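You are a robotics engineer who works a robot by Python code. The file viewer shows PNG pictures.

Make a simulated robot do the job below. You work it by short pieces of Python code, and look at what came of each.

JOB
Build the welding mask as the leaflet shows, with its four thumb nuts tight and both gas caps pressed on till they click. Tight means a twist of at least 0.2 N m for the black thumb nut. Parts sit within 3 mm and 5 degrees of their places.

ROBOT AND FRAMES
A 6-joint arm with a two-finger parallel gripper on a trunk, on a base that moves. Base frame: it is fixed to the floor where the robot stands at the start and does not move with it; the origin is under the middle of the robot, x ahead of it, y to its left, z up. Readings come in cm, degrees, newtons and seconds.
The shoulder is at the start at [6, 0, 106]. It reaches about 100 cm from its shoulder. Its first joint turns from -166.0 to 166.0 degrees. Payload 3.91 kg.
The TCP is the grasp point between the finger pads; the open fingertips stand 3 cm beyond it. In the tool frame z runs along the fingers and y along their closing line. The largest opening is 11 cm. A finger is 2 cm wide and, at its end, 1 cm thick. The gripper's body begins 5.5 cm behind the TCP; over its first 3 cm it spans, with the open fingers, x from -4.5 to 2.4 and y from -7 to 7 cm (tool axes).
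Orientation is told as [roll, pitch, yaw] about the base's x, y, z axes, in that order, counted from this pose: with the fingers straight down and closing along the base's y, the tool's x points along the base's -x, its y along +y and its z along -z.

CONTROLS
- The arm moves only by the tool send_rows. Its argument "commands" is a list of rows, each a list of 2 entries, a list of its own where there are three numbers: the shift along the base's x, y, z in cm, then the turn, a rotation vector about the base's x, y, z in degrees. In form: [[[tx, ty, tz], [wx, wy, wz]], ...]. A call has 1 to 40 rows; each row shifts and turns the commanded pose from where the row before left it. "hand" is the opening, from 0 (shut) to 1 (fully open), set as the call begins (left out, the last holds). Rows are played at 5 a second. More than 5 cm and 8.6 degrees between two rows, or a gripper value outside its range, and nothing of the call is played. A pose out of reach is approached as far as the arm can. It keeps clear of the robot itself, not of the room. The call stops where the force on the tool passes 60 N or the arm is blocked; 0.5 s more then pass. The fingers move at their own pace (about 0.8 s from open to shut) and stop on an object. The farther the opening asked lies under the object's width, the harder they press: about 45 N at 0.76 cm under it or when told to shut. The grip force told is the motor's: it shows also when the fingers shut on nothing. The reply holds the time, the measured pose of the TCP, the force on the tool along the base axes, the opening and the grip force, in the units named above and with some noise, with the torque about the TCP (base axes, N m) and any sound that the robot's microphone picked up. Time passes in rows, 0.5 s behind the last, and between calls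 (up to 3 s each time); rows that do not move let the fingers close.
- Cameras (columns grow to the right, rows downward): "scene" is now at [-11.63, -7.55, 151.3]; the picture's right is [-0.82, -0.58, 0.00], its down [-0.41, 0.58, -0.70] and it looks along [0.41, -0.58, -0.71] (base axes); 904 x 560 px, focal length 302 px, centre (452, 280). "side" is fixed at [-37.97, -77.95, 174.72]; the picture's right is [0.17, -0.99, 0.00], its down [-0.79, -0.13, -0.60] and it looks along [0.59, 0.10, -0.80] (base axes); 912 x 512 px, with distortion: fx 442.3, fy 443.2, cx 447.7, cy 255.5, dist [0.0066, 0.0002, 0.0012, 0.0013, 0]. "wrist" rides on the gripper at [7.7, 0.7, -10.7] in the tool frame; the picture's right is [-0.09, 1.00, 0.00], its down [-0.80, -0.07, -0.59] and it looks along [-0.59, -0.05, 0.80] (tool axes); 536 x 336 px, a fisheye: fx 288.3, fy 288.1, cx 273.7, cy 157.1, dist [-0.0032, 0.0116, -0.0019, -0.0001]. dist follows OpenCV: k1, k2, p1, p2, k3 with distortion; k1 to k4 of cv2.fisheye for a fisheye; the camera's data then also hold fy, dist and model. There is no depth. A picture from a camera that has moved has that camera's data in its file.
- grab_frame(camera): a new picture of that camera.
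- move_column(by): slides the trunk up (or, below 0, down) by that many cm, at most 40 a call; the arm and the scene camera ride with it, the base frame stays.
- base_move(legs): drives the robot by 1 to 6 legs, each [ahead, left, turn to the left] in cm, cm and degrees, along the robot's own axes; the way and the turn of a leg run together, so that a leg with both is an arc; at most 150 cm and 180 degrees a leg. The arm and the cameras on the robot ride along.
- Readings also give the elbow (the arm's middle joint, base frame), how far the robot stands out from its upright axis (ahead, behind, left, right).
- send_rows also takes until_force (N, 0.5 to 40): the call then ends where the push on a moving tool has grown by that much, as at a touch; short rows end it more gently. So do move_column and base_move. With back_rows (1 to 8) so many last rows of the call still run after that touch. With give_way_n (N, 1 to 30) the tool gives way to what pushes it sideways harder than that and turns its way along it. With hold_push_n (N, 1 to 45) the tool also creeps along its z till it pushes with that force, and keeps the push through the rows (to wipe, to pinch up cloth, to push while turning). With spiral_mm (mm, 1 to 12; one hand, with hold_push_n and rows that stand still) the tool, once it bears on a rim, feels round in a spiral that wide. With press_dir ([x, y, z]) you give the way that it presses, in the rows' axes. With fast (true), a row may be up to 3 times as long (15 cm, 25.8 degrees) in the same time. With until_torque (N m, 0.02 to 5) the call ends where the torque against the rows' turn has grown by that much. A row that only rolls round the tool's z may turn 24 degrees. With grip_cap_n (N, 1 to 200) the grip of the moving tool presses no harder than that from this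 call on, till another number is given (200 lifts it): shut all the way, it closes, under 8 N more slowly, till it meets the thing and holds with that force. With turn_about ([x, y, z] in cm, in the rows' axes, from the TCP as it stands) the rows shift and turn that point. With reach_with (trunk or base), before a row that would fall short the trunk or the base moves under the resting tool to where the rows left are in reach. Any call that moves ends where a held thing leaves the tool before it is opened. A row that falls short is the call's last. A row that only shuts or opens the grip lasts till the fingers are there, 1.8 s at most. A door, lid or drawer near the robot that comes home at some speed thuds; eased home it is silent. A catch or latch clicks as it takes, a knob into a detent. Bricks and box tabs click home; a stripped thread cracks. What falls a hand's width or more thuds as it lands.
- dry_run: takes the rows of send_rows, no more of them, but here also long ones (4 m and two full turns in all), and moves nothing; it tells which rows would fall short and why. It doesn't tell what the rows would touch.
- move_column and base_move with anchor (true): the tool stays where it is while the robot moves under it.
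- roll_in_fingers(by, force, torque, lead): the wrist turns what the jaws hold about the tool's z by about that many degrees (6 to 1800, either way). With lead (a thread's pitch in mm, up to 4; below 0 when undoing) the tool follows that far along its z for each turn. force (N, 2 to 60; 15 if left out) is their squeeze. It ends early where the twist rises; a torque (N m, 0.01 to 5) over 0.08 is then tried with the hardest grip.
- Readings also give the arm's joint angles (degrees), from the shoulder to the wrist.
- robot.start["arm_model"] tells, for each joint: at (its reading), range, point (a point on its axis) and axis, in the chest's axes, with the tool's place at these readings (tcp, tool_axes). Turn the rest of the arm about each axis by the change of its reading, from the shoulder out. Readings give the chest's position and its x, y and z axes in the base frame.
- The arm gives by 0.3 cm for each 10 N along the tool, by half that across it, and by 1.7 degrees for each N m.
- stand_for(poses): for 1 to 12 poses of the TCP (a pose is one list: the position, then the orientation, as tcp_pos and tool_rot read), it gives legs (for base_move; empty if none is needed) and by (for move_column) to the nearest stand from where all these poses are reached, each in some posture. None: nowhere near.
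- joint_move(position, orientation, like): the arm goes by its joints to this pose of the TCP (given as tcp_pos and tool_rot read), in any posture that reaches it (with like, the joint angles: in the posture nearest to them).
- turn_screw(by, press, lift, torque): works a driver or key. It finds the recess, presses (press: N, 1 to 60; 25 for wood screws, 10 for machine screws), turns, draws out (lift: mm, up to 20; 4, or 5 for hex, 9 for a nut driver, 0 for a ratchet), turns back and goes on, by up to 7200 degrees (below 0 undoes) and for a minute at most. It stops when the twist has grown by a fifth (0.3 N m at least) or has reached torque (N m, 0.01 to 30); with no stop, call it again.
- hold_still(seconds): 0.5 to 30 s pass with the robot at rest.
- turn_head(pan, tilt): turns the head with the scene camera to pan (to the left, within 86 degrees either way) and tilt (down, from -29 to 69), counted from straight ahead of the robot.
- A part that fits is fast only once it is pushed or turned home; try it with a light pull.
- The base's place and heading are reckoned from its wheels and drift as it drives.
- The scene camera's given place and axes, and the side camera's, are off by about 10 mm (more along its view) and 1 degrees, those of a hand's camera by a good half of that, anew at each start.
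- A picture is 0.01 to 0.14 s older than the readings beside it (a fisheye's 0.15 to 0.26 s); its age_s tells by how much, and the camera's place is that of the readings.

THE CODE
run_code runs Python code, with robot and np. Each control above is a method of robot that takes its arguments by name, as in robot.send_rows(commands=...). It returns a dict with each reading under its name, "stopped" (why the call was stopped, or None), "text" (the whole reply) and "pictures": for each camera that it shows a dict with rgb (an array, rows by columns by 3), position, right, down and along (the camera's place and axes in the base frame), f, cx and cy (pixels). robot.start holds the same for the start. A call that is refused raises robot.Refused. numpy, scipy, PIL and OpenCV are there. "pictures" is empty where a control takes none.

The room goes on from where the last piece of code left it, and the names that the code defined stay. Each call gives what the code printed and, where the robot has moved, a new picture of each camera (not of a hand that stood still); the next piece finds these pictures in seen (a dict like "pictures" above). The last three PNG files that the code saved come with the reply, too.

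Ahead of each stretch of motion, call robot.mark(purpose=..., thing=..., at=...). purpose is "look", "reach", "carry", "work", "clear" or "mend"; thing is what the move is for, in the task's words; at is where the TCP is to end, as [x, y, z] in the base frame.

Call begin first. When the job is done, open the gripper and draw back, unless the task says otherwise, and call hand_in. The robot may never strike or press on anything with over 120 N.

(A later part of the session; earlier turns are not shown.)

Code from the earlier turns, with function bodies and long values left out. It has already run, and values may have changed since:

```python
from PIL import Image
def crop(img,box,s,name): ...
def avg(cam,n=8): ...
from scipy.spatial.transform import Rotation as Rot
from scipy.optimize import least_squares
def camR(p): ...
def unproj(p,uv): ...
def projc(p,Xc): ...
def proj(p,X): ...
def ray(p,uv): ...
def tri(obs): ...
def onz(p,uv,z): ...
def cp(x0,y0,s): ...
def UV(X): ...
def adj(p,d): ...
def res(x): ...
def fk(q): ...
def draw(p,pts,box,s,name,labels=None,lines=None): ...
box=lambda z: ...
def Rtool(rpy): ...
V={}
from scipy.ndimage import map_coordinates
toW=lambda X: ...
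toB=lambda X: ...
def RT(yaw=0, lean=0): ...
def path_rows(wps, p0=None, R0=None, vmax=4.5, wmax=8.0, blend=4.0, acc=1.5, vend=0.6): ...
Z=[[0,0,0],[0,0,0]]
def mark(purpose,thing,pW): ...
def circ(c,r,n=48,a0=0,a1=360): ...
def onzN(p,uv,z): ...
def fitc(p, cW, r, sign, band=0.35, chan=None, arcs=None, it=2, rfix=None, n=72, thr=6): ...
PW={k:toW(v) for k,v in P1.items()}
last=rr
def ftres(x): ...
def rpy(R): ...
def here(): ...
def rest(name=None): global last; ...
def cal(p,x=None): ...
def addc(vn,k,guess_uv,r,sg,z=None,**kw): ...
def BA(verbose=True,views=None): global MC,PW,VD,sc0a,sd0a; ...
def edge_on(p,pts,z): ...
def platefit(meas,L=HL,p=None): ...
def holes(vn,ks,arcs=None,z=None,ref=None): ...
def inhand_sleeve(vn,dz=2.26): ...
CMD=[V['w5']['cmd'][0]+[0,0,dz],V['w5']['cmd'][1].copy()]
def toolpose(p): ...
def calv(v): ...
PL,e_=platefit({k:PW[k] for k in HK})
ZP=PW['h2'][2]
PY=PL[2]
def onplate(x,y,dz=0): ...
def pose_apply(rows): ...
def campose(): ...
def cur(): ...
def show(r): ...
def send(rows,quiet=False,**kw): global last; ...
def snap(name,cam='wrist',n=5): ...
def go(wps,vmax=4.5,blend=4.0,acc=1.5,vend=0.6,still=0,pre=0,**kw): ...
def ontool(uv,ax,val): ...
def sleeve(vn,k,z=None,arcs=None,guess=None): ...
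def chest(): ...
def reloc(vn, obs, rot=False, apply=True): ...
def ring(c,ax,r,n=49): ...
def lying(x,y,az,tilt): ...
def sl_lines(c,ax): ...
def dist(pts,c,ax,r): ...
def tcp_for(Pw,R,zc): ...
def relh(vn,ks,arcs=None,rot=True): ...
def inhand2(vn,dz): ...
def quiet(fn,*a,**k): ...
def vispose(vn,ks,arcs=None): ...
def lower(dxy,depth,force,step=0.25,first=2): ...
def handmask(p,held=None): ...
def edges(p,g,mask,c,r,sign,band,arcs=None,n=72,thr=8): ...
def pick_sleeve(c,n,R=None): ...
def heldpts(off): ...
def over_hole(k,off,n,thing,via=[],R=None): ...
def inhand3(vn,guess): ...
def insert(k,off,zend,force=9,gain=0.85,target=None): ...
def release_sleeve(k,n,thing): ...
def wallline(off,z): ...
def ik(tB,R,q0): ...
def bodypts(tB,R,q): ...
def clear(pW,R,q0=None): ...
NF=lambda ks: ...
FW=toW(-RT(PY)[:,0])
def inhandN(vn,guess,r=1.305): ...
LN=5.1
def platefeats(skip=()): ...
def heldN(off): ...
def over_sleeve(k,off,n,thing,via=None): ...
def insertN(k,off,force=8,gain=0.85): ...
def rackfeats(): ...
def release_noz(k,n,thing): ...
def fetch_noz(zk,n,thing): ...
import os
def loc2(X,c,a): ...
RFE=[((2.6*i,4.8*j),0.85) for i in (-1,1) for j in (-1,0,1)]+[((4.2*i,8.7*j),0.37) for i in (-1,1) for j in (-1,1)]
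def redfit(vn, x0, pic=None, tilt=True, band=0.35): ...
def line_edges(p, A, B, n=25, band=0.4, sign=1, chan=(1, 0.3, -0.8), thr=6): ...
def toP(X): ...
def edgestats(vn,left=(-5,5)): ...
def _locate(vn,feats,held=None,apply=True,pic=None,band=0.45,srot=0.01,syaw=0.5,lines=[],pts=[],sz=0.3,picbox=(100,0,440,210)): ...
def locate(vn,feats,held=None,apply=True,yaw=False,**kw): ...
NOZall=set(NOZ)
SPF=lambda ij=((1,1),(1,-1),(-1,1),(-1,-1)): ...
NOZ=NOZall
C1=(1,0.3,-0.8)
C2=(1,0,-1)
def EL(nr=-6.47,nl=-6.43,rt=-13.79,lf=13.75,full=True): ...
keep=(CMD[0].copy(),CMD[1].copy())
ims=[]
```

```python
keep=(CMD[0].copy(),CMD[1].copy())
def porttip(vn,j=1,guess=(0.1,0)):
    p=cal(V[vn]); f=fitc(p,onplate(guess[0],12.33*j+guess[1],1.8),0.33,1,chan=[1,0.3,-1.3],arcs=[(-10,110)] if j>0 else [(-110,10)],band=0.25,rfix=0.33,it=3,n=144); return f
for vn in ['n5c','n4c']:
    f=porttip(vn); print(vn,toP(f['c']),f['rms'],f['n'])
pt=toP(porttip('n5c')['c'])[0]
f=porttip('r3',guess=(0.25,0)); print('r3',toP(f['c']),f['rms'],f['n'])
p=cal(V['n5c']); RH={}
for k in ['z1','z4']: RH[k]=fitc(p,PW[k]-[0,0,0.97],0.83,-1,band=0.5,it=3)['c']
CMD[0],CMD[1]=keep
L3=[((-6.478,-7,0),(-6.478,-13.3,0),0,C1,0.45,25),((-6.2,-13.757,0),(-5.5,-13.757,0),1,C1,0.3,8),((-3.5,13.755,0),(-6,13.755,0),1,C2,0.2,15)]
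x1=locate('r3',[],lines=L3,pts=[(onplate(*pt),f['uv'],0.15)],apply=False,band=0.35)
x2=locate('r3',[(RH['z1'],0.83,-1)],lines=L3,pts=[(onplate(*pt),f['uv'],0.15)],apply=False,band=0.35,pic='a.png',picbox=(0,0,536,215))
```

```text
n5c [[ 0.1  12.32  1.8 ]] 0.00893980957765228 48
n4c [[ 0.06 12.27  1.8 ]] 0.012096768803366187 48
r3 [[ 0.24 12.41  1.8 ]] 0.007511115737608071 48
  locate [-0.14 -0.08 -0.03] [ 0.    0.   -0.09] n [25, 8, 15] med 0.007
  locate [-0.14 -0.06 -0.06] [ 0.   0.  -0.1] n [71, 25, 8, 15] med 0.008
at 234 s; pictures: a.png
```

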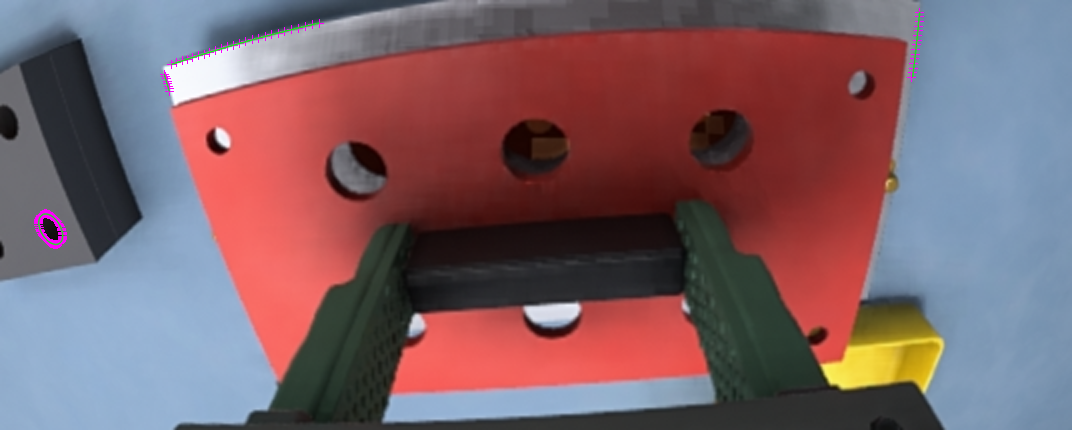

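```python
locate('r3',[(RH['z1'],0.83,-1)],lines=L3,pts=[(onplate(*pt),f['uv'],0.15)],band=0.35); z0=here()[2]
rows=[[toB([0.09,0.045,-0.1]).tolist(),[0,0,0]],[toB([0.055,0.03,-0.2]).tolist(),[0,0,0]]]+[[[0,0,-0.2],[0,0,0]]]*4+[[[0,0,-0.3],[0,0,0]]]*4+[[[0,0,-0.18],[0,0,0]]]*4
send(rows,until_force=7); print('down',z0-here()[2])
r4=rest('r4'); show(last); xr=redfit('r4',[*(here()+[0.19,0,-3.48]),PY,0,0]); print(xr[:3]-here())
crop(r4['rgb'],(0,0,536,215),3,'a.png')
```

```text
locate [-0.14 -0.06 -0.06] [ 0.   0.  -0.1] n [71, 25, 8, 15] med 0.008
t 236.6 cmd [ 55.7  -26.21  93.83] [0.   0.   5.12] cam-cmd [-0.22 -0.04  0.19] read-cmd [-0.08  0.04  0.01] F [ 0.47 -0.72 -3.7 ] M [-0.   -0.02 -0.04] gap 6.97 grip 35.0 q [21.9, 30.3, 0.0, 111.2, 0.0, 38.5, -27.7] trunk 6.5 ["stopped in row 13: the force on the tool changed by as much as was asked; the commanded pose now lies on the row's line, as far along as the tool got"]
down 2.3134999999999906
t 237.2 cmd [ 55.7  -26.21  93.83] [0.   0.   5.12] cam-cmd [-0.1  -0.01  0.  ] read-cmd [ 0.04 -0.01 -0.11] F [ 0.41 -0.8  -3.9 ] M [-0.01 -0.    0.  ] gap 6.97 grip 35.0 q [21.8, 30.4, 0.0, 111.1, 0.0, 38.5, -27.7] trunk 6.5 ['mean force: [-0.28, 0.31, -2.64]']
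  red [ 55.9  -26.22  90.38   5.45   0.1   -0.27] n [53, 68, 72, 26, 44, 8, 61, 55, 0, 35] med 0.011
[ 0.2  -0.01 -3.44]
at 237 s; pictures: scene, wrist, side, a.png
```

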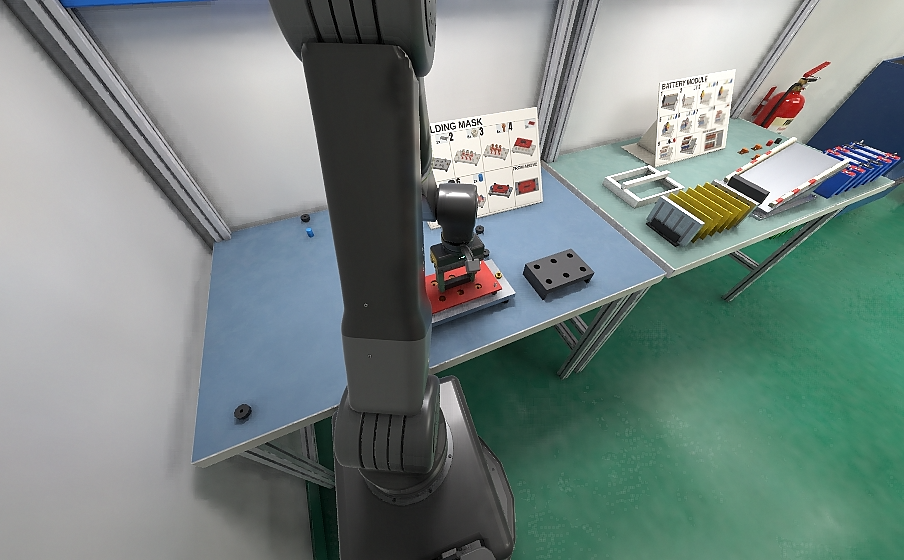

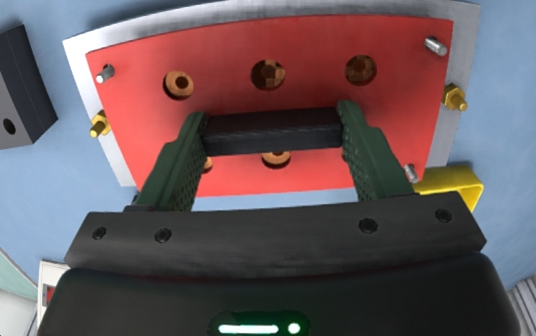

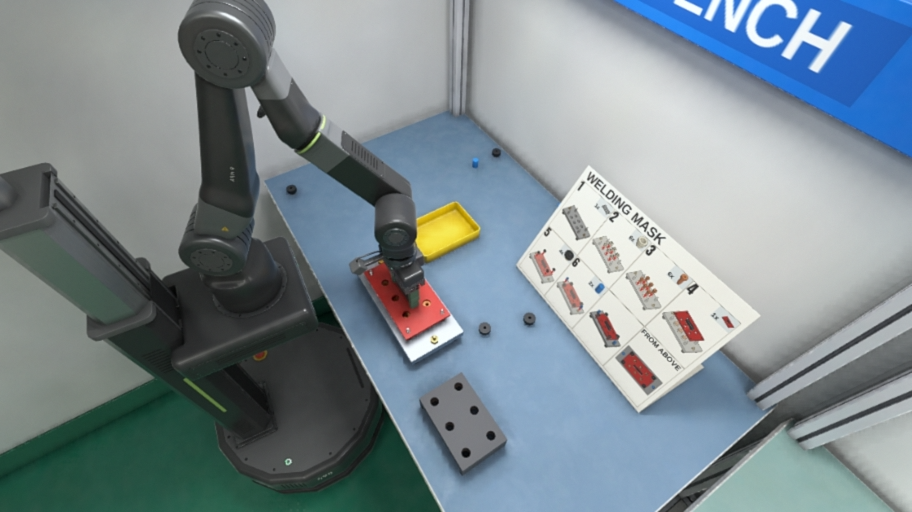

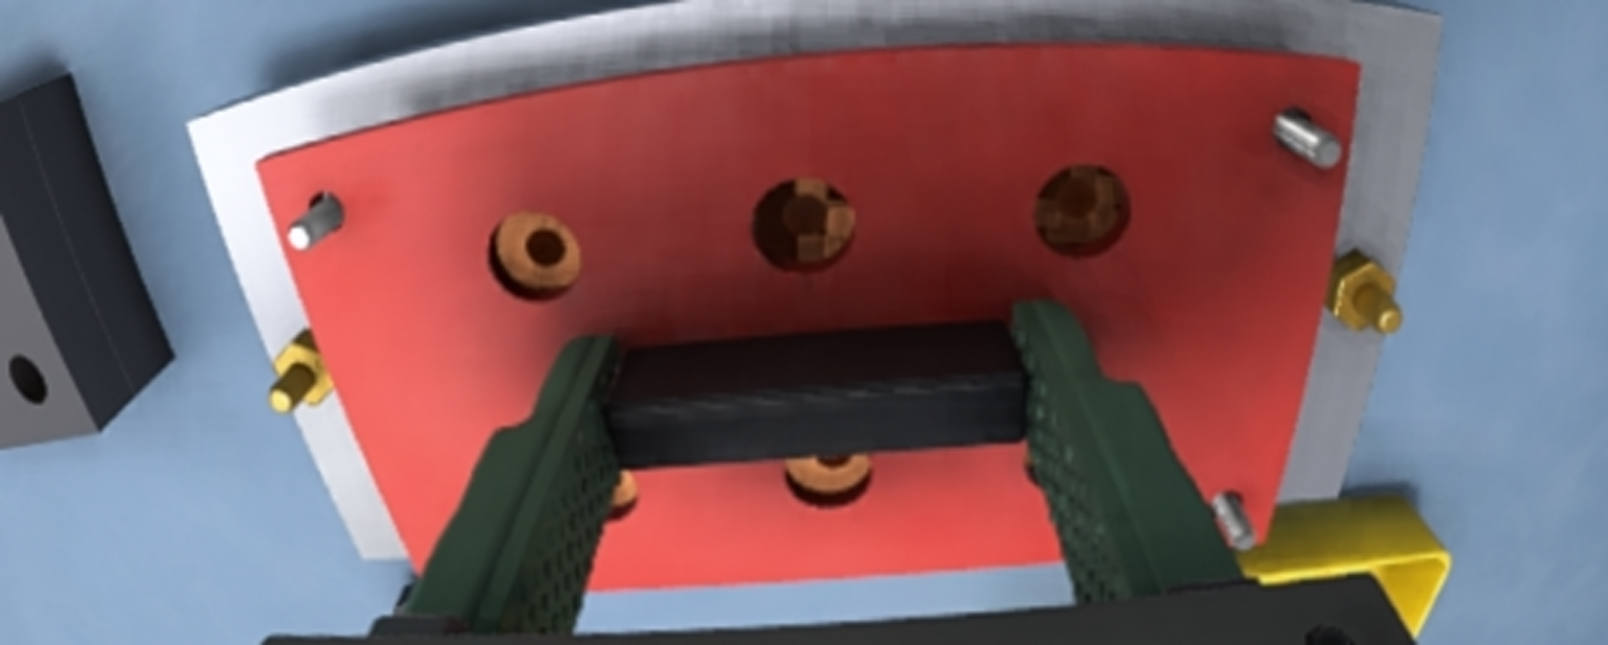

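```python
t=here(); mark("clear","red plate",[t[0],t[1],98])
send([Z,Z],hand=0.72,quiet=True)
r5=snap('r5')
L5=[((-6.478,-7,0),(-6.478,-13.3,0),0,C1,0.45,25),((-6.2,-13.757,0),(-2,-13.757,0),1,C1,0.3,15),((3,-13.757,0),(6,-13.757,0),1,C1,0.3,15),((-2.5,13.755,0),(-6,13.755,0),1,C2,0.3,15),((6,13.74,0),(3,13.74,0),1,C2,0.3,15),((-6.43,13.3,0),(-6.43,10.5,0),0,C1,0.4,15)]
locate('r5',[],lines=L5,band=0.4); print(here())
xr=redfit('r5',[55.9,-26.2,90.2,PY,0,0],'a.png'); print(toP(xr[:3]),xr[3]-PY)
t=here(); n_=PW['n4']; g=n_-0.18*FW
mark("reach","thumb nut 1",[g[0],g[1],87.55])
go([([t[0],t[1],98.5],RT(PY)),([g[0],g[1],98],None),([g[0],g[1],92],None)],blend=2.5,still=2)
t1=rest('t1'); crop(t1['rgb'],(210,30,330,150),8,'b.png')
```

```text
locate [-0.02 -0.09 -0.07] [-0.    0.    0.17] n [25, 15, 15, 15, 15, 2] med 0.007
[ 55.68 -26.3   93.76]
  red [ 55.89 -26.3   90.26   5.64   0.2   -0.26] n [63, 68, 72, 36, 43, 26, 60, 54, 0, 0] med 0.011
[[-0.   -0.1   2.65]] 0.26319897309729434
t 240.5 cmd [ 68.67 -39.65  92.  ] [0.   0.   5.38] cam-cmd [ 0.08 -0.05 -0.01] read-cmd [ 0.12  0.05 -0.07] F [ 0.44 -0.58 -0.5 ] M [0.04 0.02 0.  ] gap 7.95 grip 0.0 q [29.6, 48.4, 0.0, 78.7, 0.0, 52.9, -36.0] trunk 6.5 ['mean force: [0.14, 0.34, 0.02]']
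at 241 s; pictures: scene, wrist, side, a.png, b.png
```

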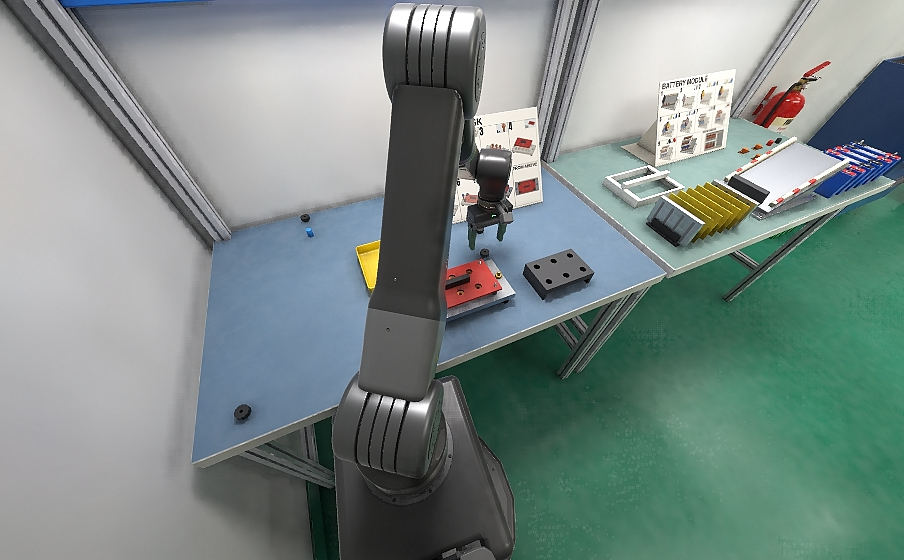

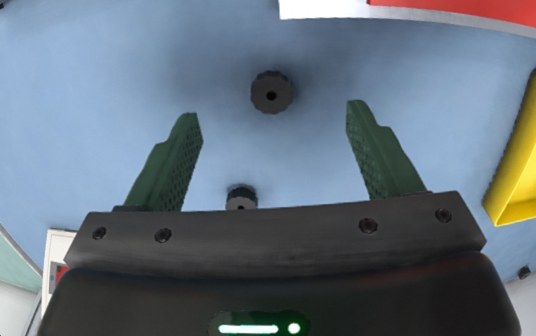

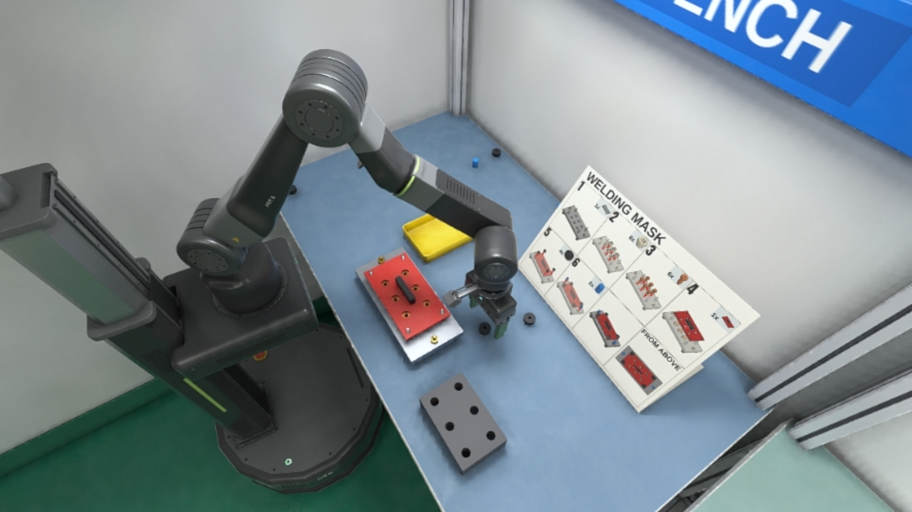

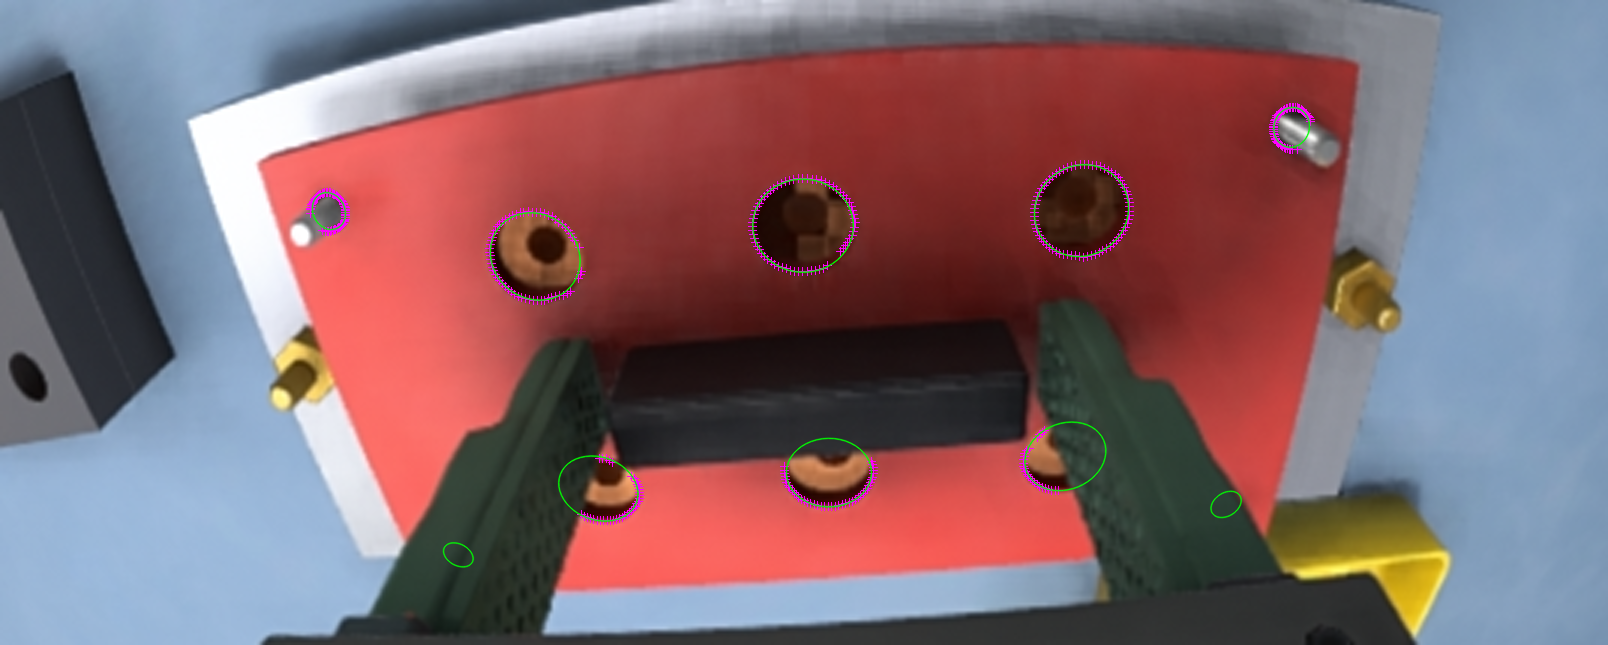

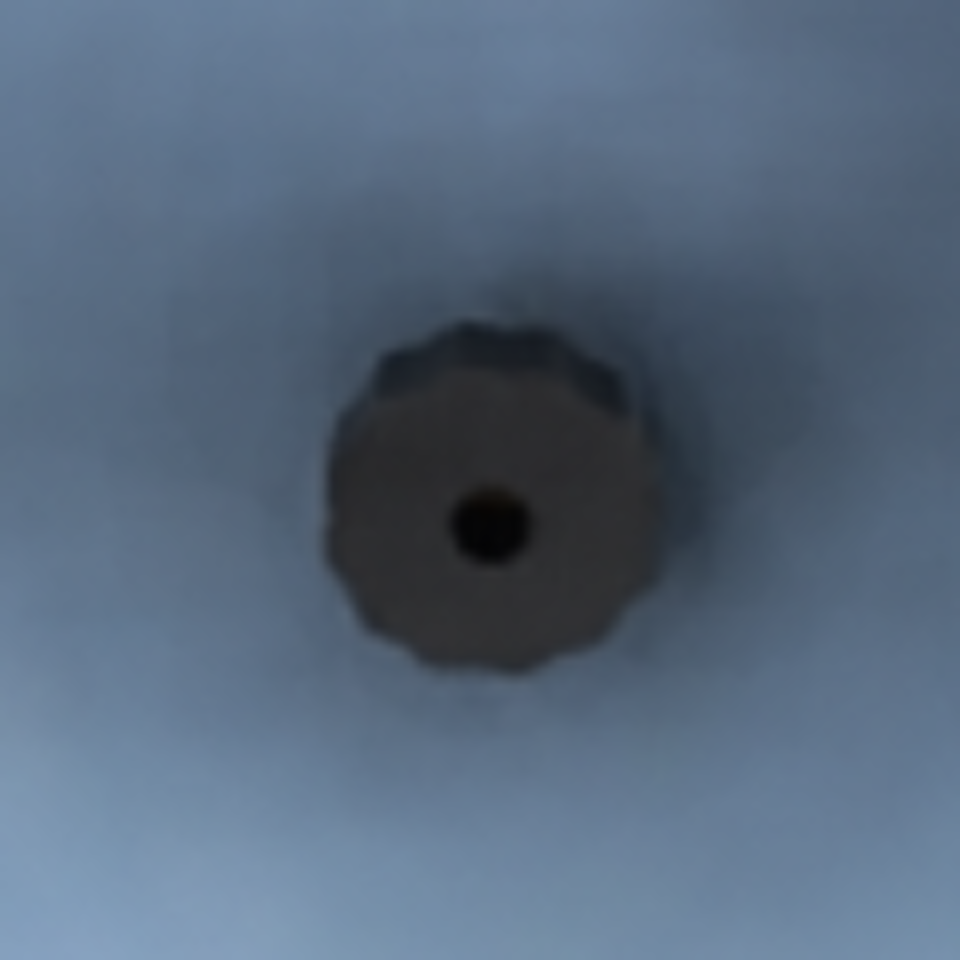

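```python
ZN=85.5
def nutfit(vn,uv=None,c=None,z=ZN):
    p=cal(V[vn]); c=toW(onz(p,uv,z)) if c is None else np.array(c,float)
    f=fitc(p,c,0.3,-1,band=0.22,it=3,thr=4); y=rpy(toolpose(V[vn])[1])[2]
    g=fitc(p,f['c'],1.2,-1,band=0.3,arcs=[(y-75,y+75)],n=144,thr=6)
    rr=np.linalg.norm(g['E'][:,:2]-f['c'][:2],axis=1) if g else np.zeros(1)
    print('  nut',f['c'],'hole r %.3f rms %.3f n %d'%(f['r'],f['rms'],f['n']),'rim %.3f (%.2f..%.2f)'%(np.median(rr),*np.percentile(rr,[5,95]))); return f['c'],np.median(rr)
c_,_=nutfit('t1',(271,95))
for vn,uv in [('w2',(76,66)),('w3',(21,70))]: nutfit(vn,uv)
g=c_-0.18*FW; g[2]=87.55
go([(g+[0,0,2],None),(g,None)],vmax=1.2,acc=0.5,vend=0.4,blend=1,hand=0.34,quiet=True)
send([Z,Z],hand=0.0,grip_cap_n=25)
t2=snap('t2'); t=here()
c2,_=nutfit('t2',c=t+[0.18,0,-2.05]); print(c2-t)
crop(t2['rgb'],(215,70,335,180),8,'b.png')
```

```text
nut [ 68.79 -39.72  85.5 ] hole r 0.316 rms 0.005 n 72 rim 1.343 (1.30..1.43)
  nut [ 68.87 -39.64  85.5 ] hole r 0.304 rms 0.004 n 72 rim 1.377 (1.31..1.64)
  nut [ 68.83 -39.67  85.5 ] hole r 0.311 rms 0.004 n 72 rim 1.376 (1.31..1.68)
t 244.3 cmd [ 68.61 -39.74  87.55] [0.   0.   5.38] cam-cmd [ 0.    0.11 -0.11] read-cmd [-0.02  0.06 -0.09] F [ 0.1 -0.2  0. ] M [-0.01 -0.02  0.04] gap 2.51 grip 21.8 q [29.6, 52.8, 0.0, 79.6, -0.3, 47.6, -35.8] trunk 6.5 ['mean force: [0.02, 0.02, -0.03]']
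  nut [ 68.93 -39.73  85.5 ] hole r 0.325 rms 0.006 n 72 rim 1.356 (1.32..1.40)
[ 0.31  0.01 -2.05]
at 244 s; pictures: scene, wrist, side, b.png
```

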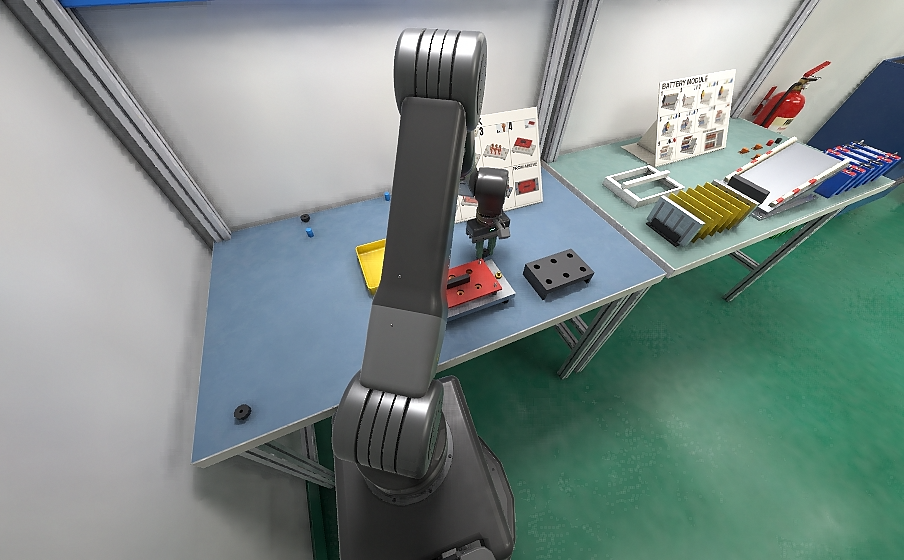

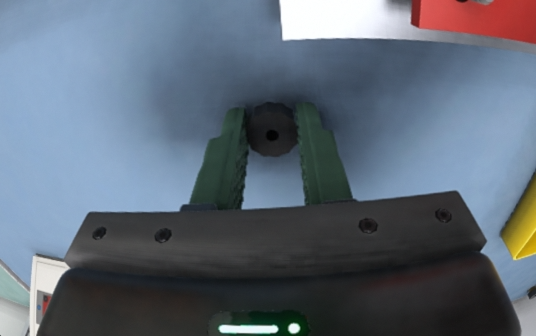

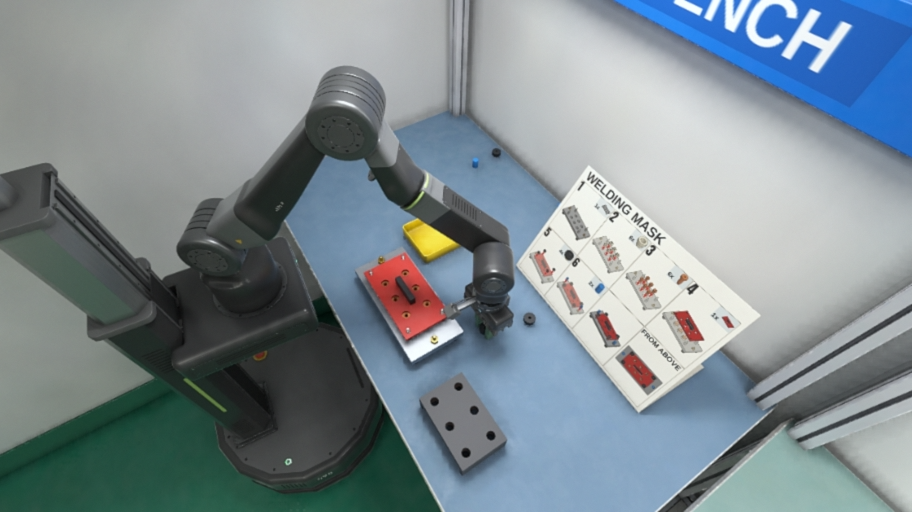

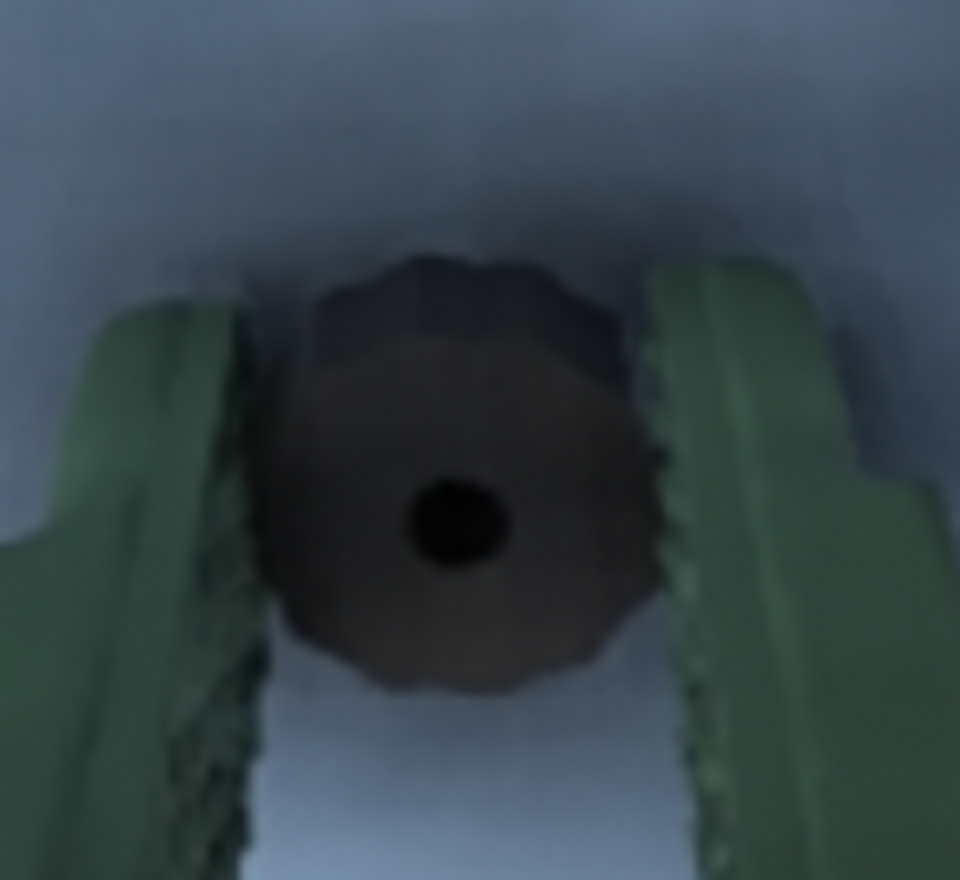

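```python
off=np.array([0.22,0.01,-1.9])
def stud(i,j,dz=3.81): return onplate(4.2*i+0.04+0.002*8.7*j,8.7*j-0.02,dz)
REDP=[0.0,-0.1,2.65,0.26]
def onred(u,v):
    c,s=np.cos(np.radians(REDP[3])),np.sin(np.radians(REDP[3])); return onplate(REDP[0]+c*u-s*v,REDP[1]+s*u+c*v,REDP[2])
def redfeats(): return [(onred(u,v),r,-1,[1,-0.8,-0.2]) for (u,v),r in RFE if r>0.5]
s_=stud(1,-1); t=here()
mark("carry","thumb nut 1",[s_[0]-off[0],s_[1]-off[1],95])
go([([t[0],t[1],97.8],None),([s_[0]-off[0],s_[1]-off[1],97.8],None),([s_[0]-off[0],s_[1]-off[1],95.8],None)],blend=1.8,still=2,vmax=3.5,acc=0.9,vend=0.4)
assert last['stopped'] is None
t3=rest('t3'); crop(t3['rgb'],(130,0,536,210),4,'a.png')
locate('t3',redfeats(),apply=False,band=0.4)
```

```text
t 246.8 cmd [ 60.68 -34.5   95.8 ] [0.   0.   5.38] cam-cmd [ 0.21  0.23 -0.1 ] read-cmd [ 0.26  0.13 -0.14] F [-0.2 -0.6 -1. ] M [ 0.01  0.02 -0.03] gap 2.51 grip 21.6 q [28.8, 36.1, 0.0, 95.2, -0.3, 48.7, -35.0] trunk 6.5 ['mean force: [-0.35, 0.06, -0.51]']
  locate [ 0.33  0.1  -0.3 ] [0.   0.   0.59] n [0, 0, 29, 72, 60, 72] med 0.012
at 247 s; pictures: scene, wrist, side, a.png
```

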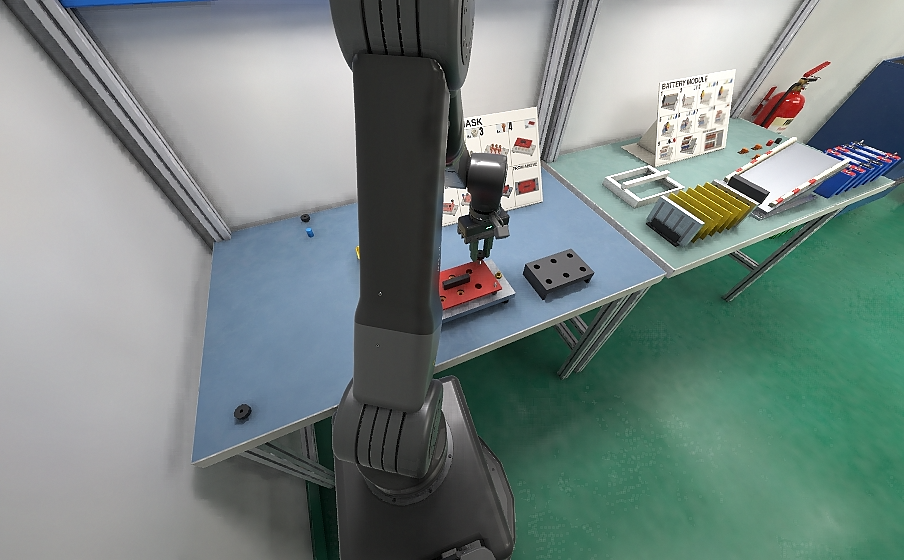

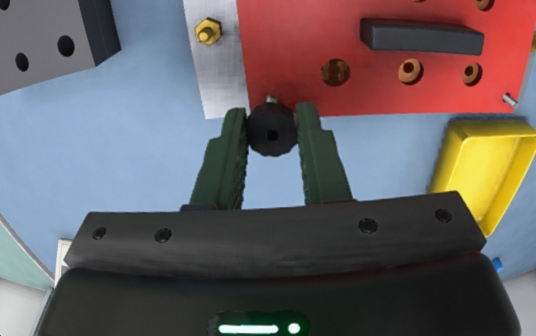

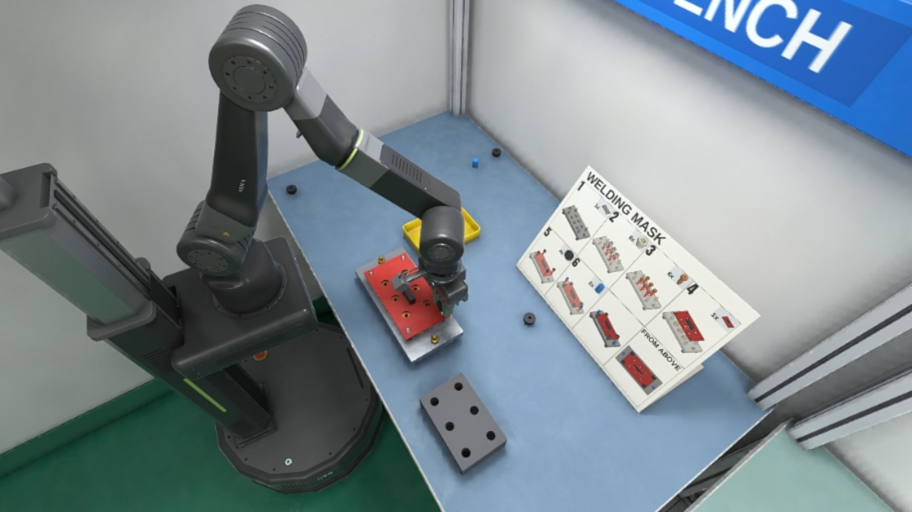

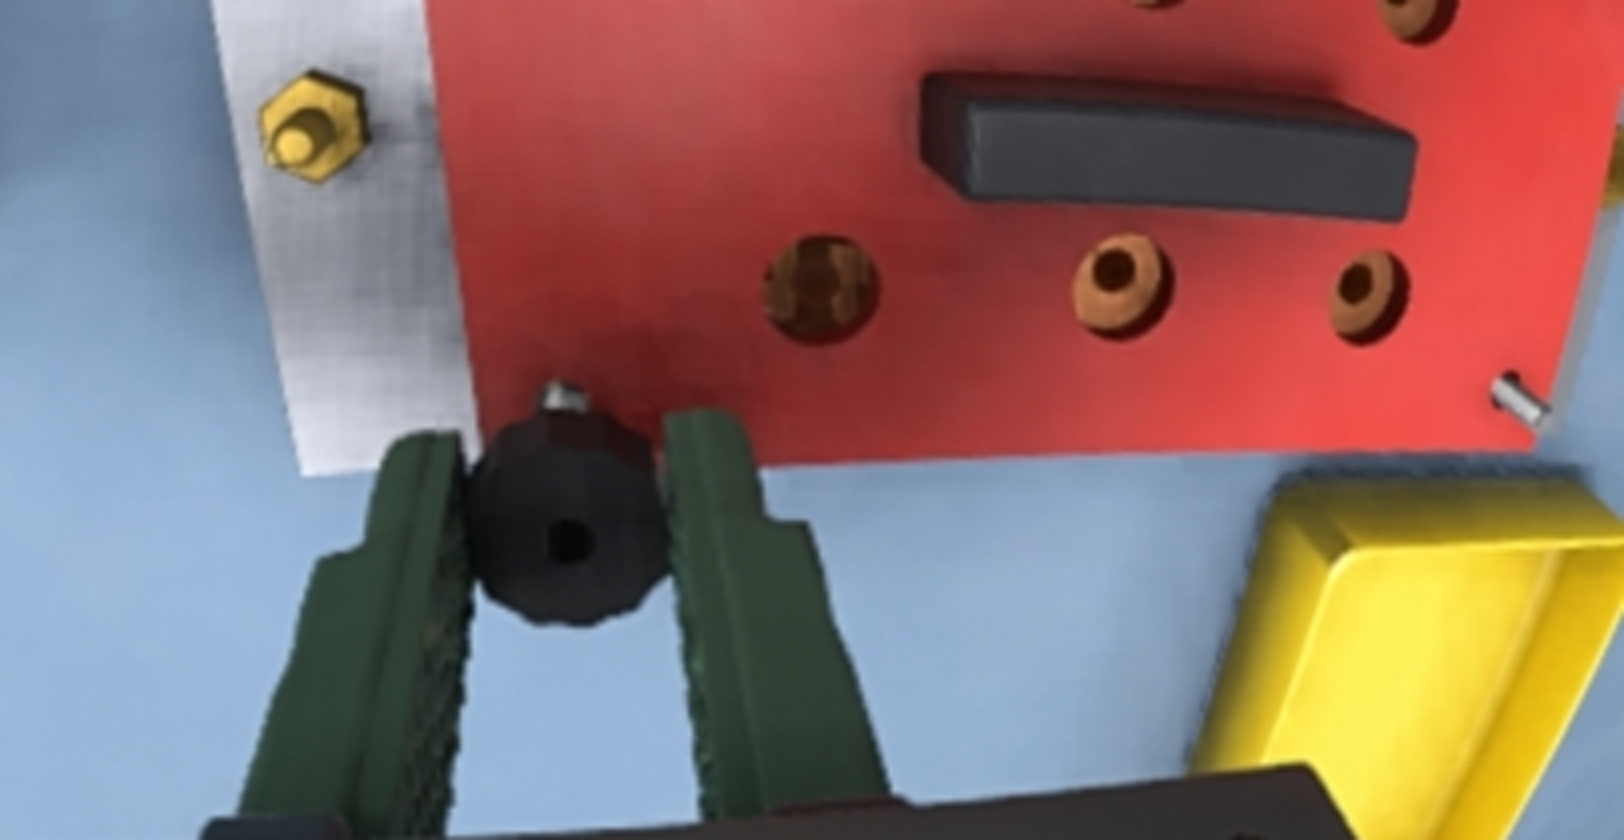

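```python
CR=(1,-0.2,-0.8)
def redline(u0,v0,u1,v1,ax_,n=15):
    A=toP(onred(u0,v0))[0];B=toP(onred(u1,v1))[0]; m=(A[ax_]+B[ax_])/2; A[ax_]=m;B[ax_]=m; return (tuple(A),tuple(B),ax_,CR,0.45,n)
def chk(vn,l):
    p=cal(V[vn]); E=line_edges(p,l[0],l[1],n=l[5],chan=l[3],band=0.3); q=toP(toW(onzN(p,E,ZP+l[0][2])))[:,l[2]]-l[0][l[2]]; return np.round([np.median(q),q.std(),len(q)],3)
print('far',chk('r5',redline(5.45,-4,5.45,4,0)),'right',chk('r5',redline(-5,-10,-1.5,-10,1)),chk('r5',redline(1.5,-10,4,-10,1)),'left',chk('r5',redline(-1.5,10,-3,10,1)),chk('r5',redline(4,10,1.5,10,1)),'near',chk('r5',redline(-5.45,9,-5.45,3,0)),chk('r5',redline(-5.45,-3,-5.45,-9,0)))
LFR=[redline(5.45,-5.5,5.45,-1,0),redline(5.45,-1,5.45,6,0),redline(-1.5,-10,3.5,-10,1),((-0.5,-13.757,0),(6,-13.757,0),1,C1,0.45,20),((6.45,-13.4,0),(6.45,-12.3,0),0,C1,0.45,10)]
x=locate('t3',redfeats(),lines=LFR,band=0.45,pic='a.png',picbox=(130,0,480,170)); print(here(), s_-off-here())
p=cal(V['t3']); t=here()+off
draw(p,[toB(stud(0,0,0))],(235,75,310,165),11,'b.png',lines=[toB(circ(stud(1,-1,2.65),0.28)),toB(circ(stud(1,-1),0.28)),toB(circ(t,0.31)),toB(circ(t,1.33)),toB(circ(t-[0,0,1.25],1.33,a0=110,a1=260))])
```

```text
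far [ 0.04  0.01 15.  ] right [ 0.05  0.01 15.  ] [ 0.03  0.04 14.  ] left [ 0.01  0.01 15.  ] [ 0.    0.01 15.  ] near [-0.09  0.01 15.  ] [-0.08  0.01 15.  ]
  locate [ 0.3   0.09 -0.3 ] [0.   0.   0.49] n [0, 0, 29, 72, 60, 72, 15, 15, 15, 20, 10] med 0.013
[ 60.99 -34.41  95.5 ] [-0.3  -0.09 -2.19]
at 247 s; pictures: a.png, b.png
```

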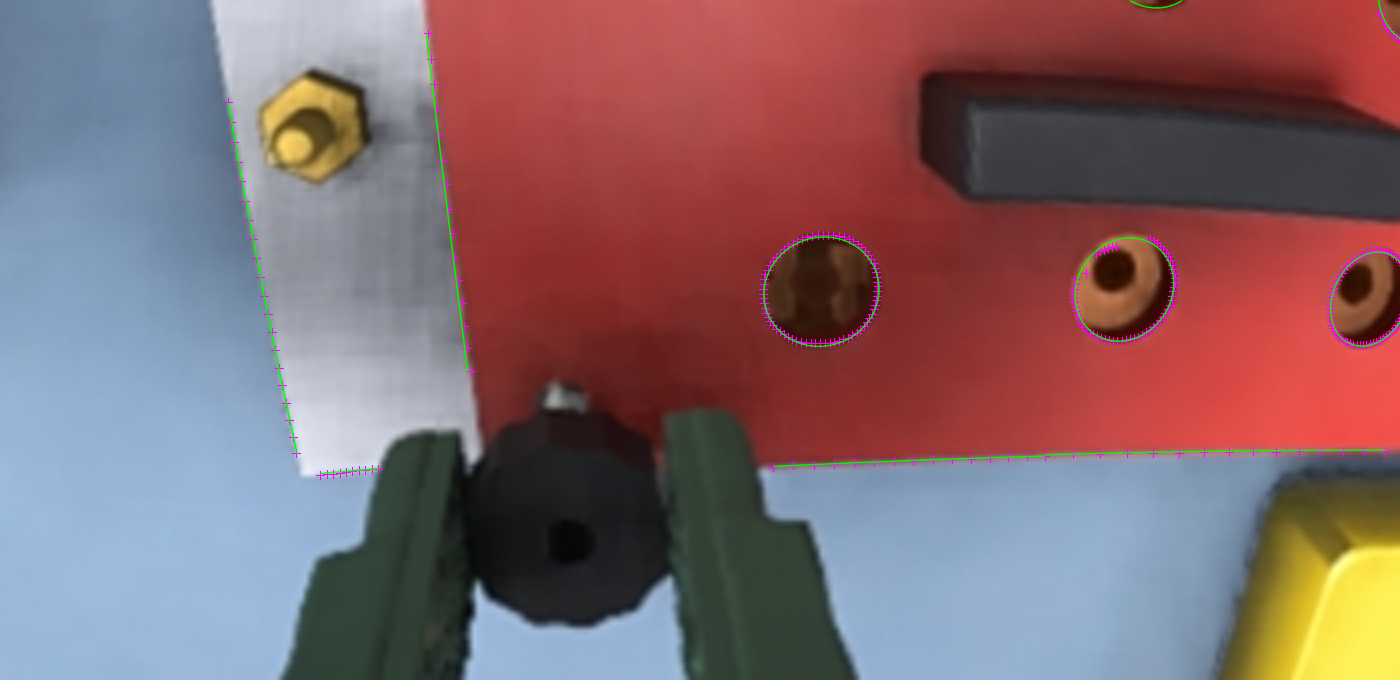

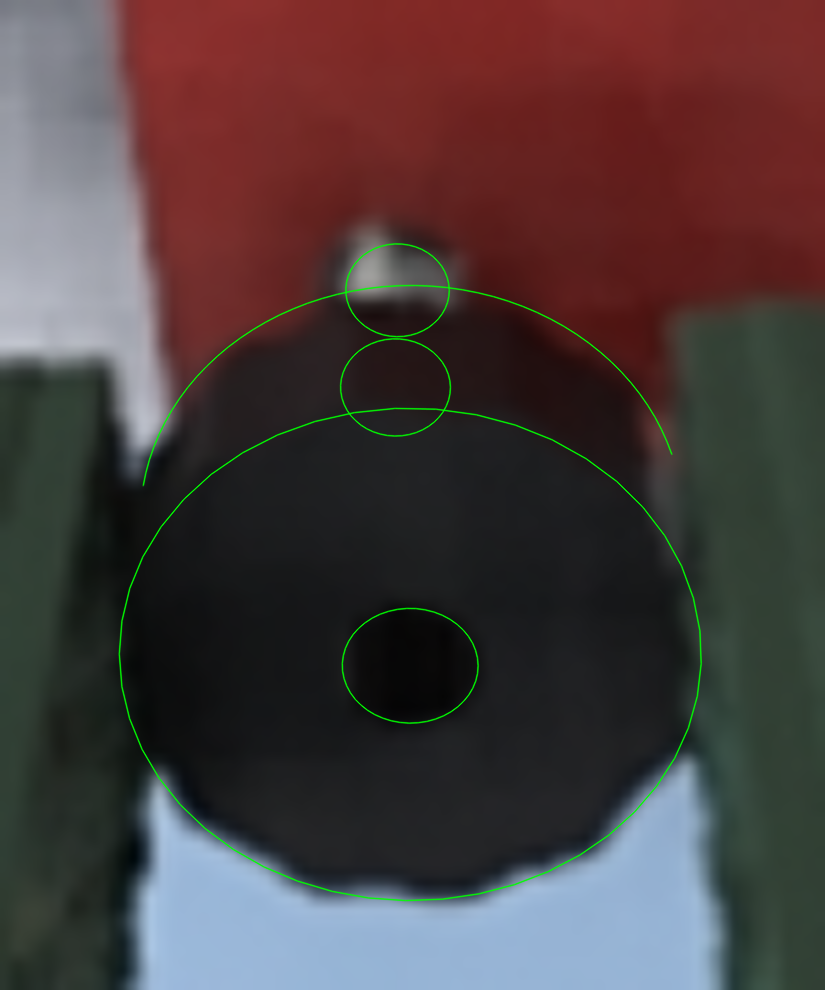

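```python
print(here(), rpy(cur()[1]))
```

```text
[ 60.99 -34.41  95.5 ] [0.   0.   5.38]
at 247 s; pictures: none, as the robot has not moved
```

```python
print(list(V.keys())[-10:])
q=snap('n1c')
from PIL import Image
Image.fromarray(q['rgb'].astype(np.uint8)).resize((1608,1008),Image.LANCZOS).save('a.png')
print(stud(1,-1), off)
```

```text
['r1', 'r2', 'r3', 'sd6', 'sc6', 'r4', 'r5', 't1', 't2', 't3']
[ 60.9  -34.49  91.42] [ 0.22  0.01 -1.9 ]
at 247 s; pictures: a.png
```

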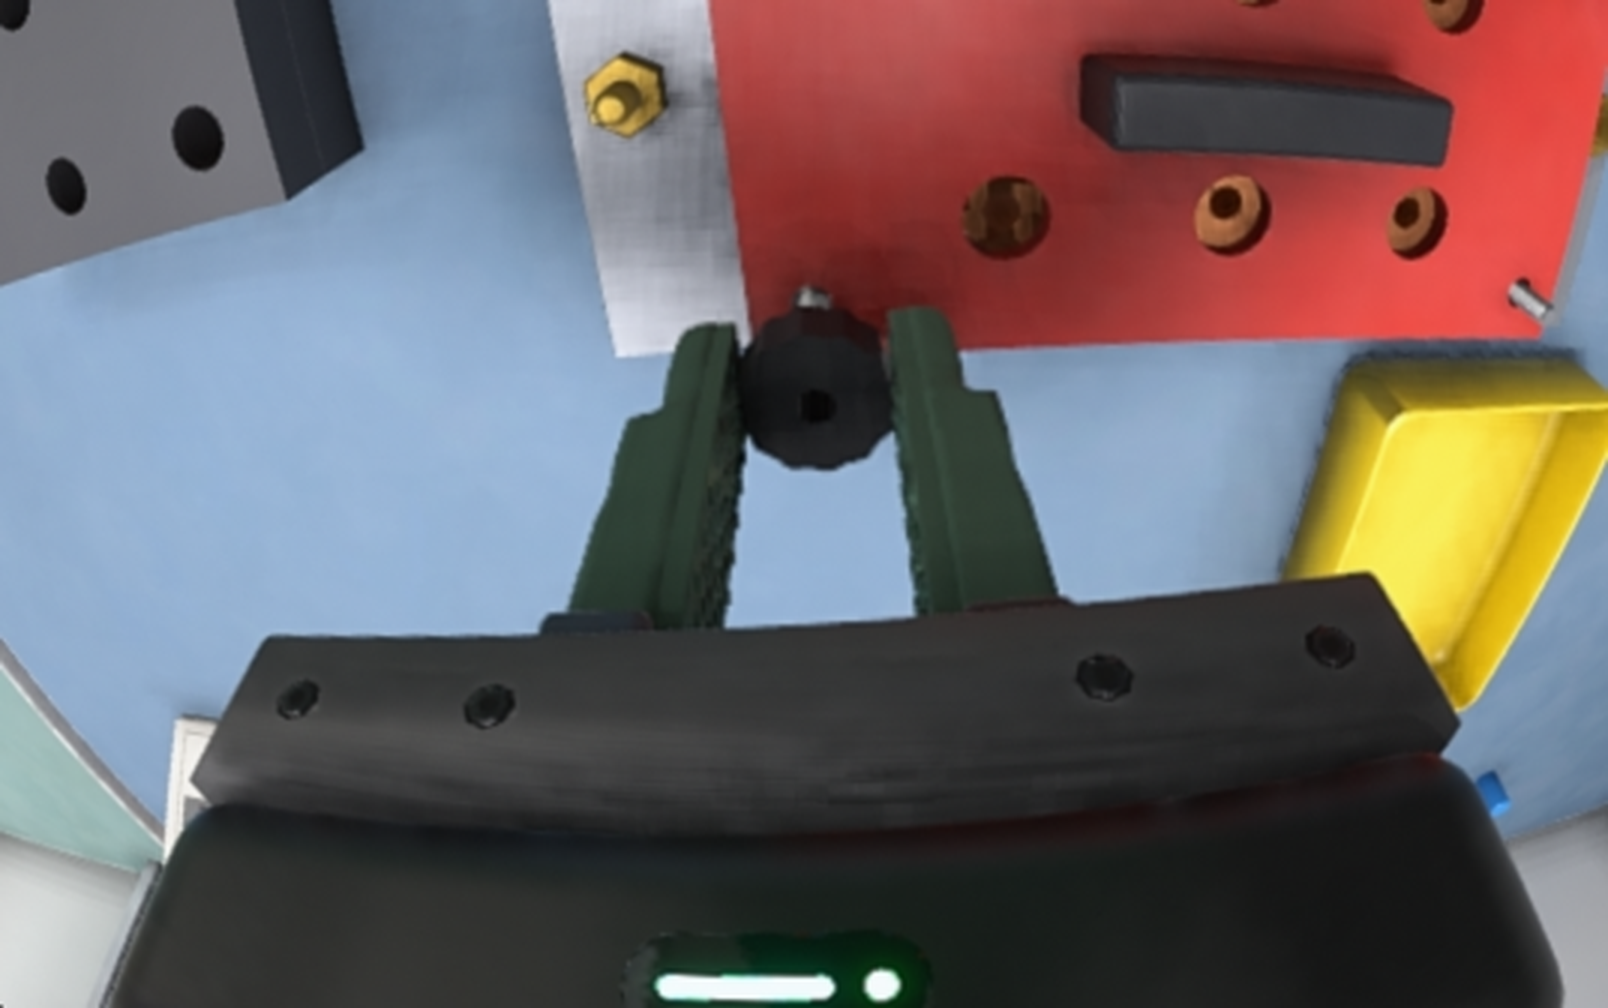

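```python
crop(V['n1c']['rgb'],(300,0,510,110),7,'a.png')
Image.fromarray(np.vstack([np.hstack([V[k]['rgb'] for k in ['r4','r5']]),np.hstack([V[k]['rgb'] for k in ['t2','t3']])])).resize((1608,1008),Image.LANCZOS).save('b.png')
s=snap('sd7','side'); crop(s['rgb'],(100,130,400,380),5,'c.png')
```

```text
at 247 s; pictures: a.png, b.png, c.png
```

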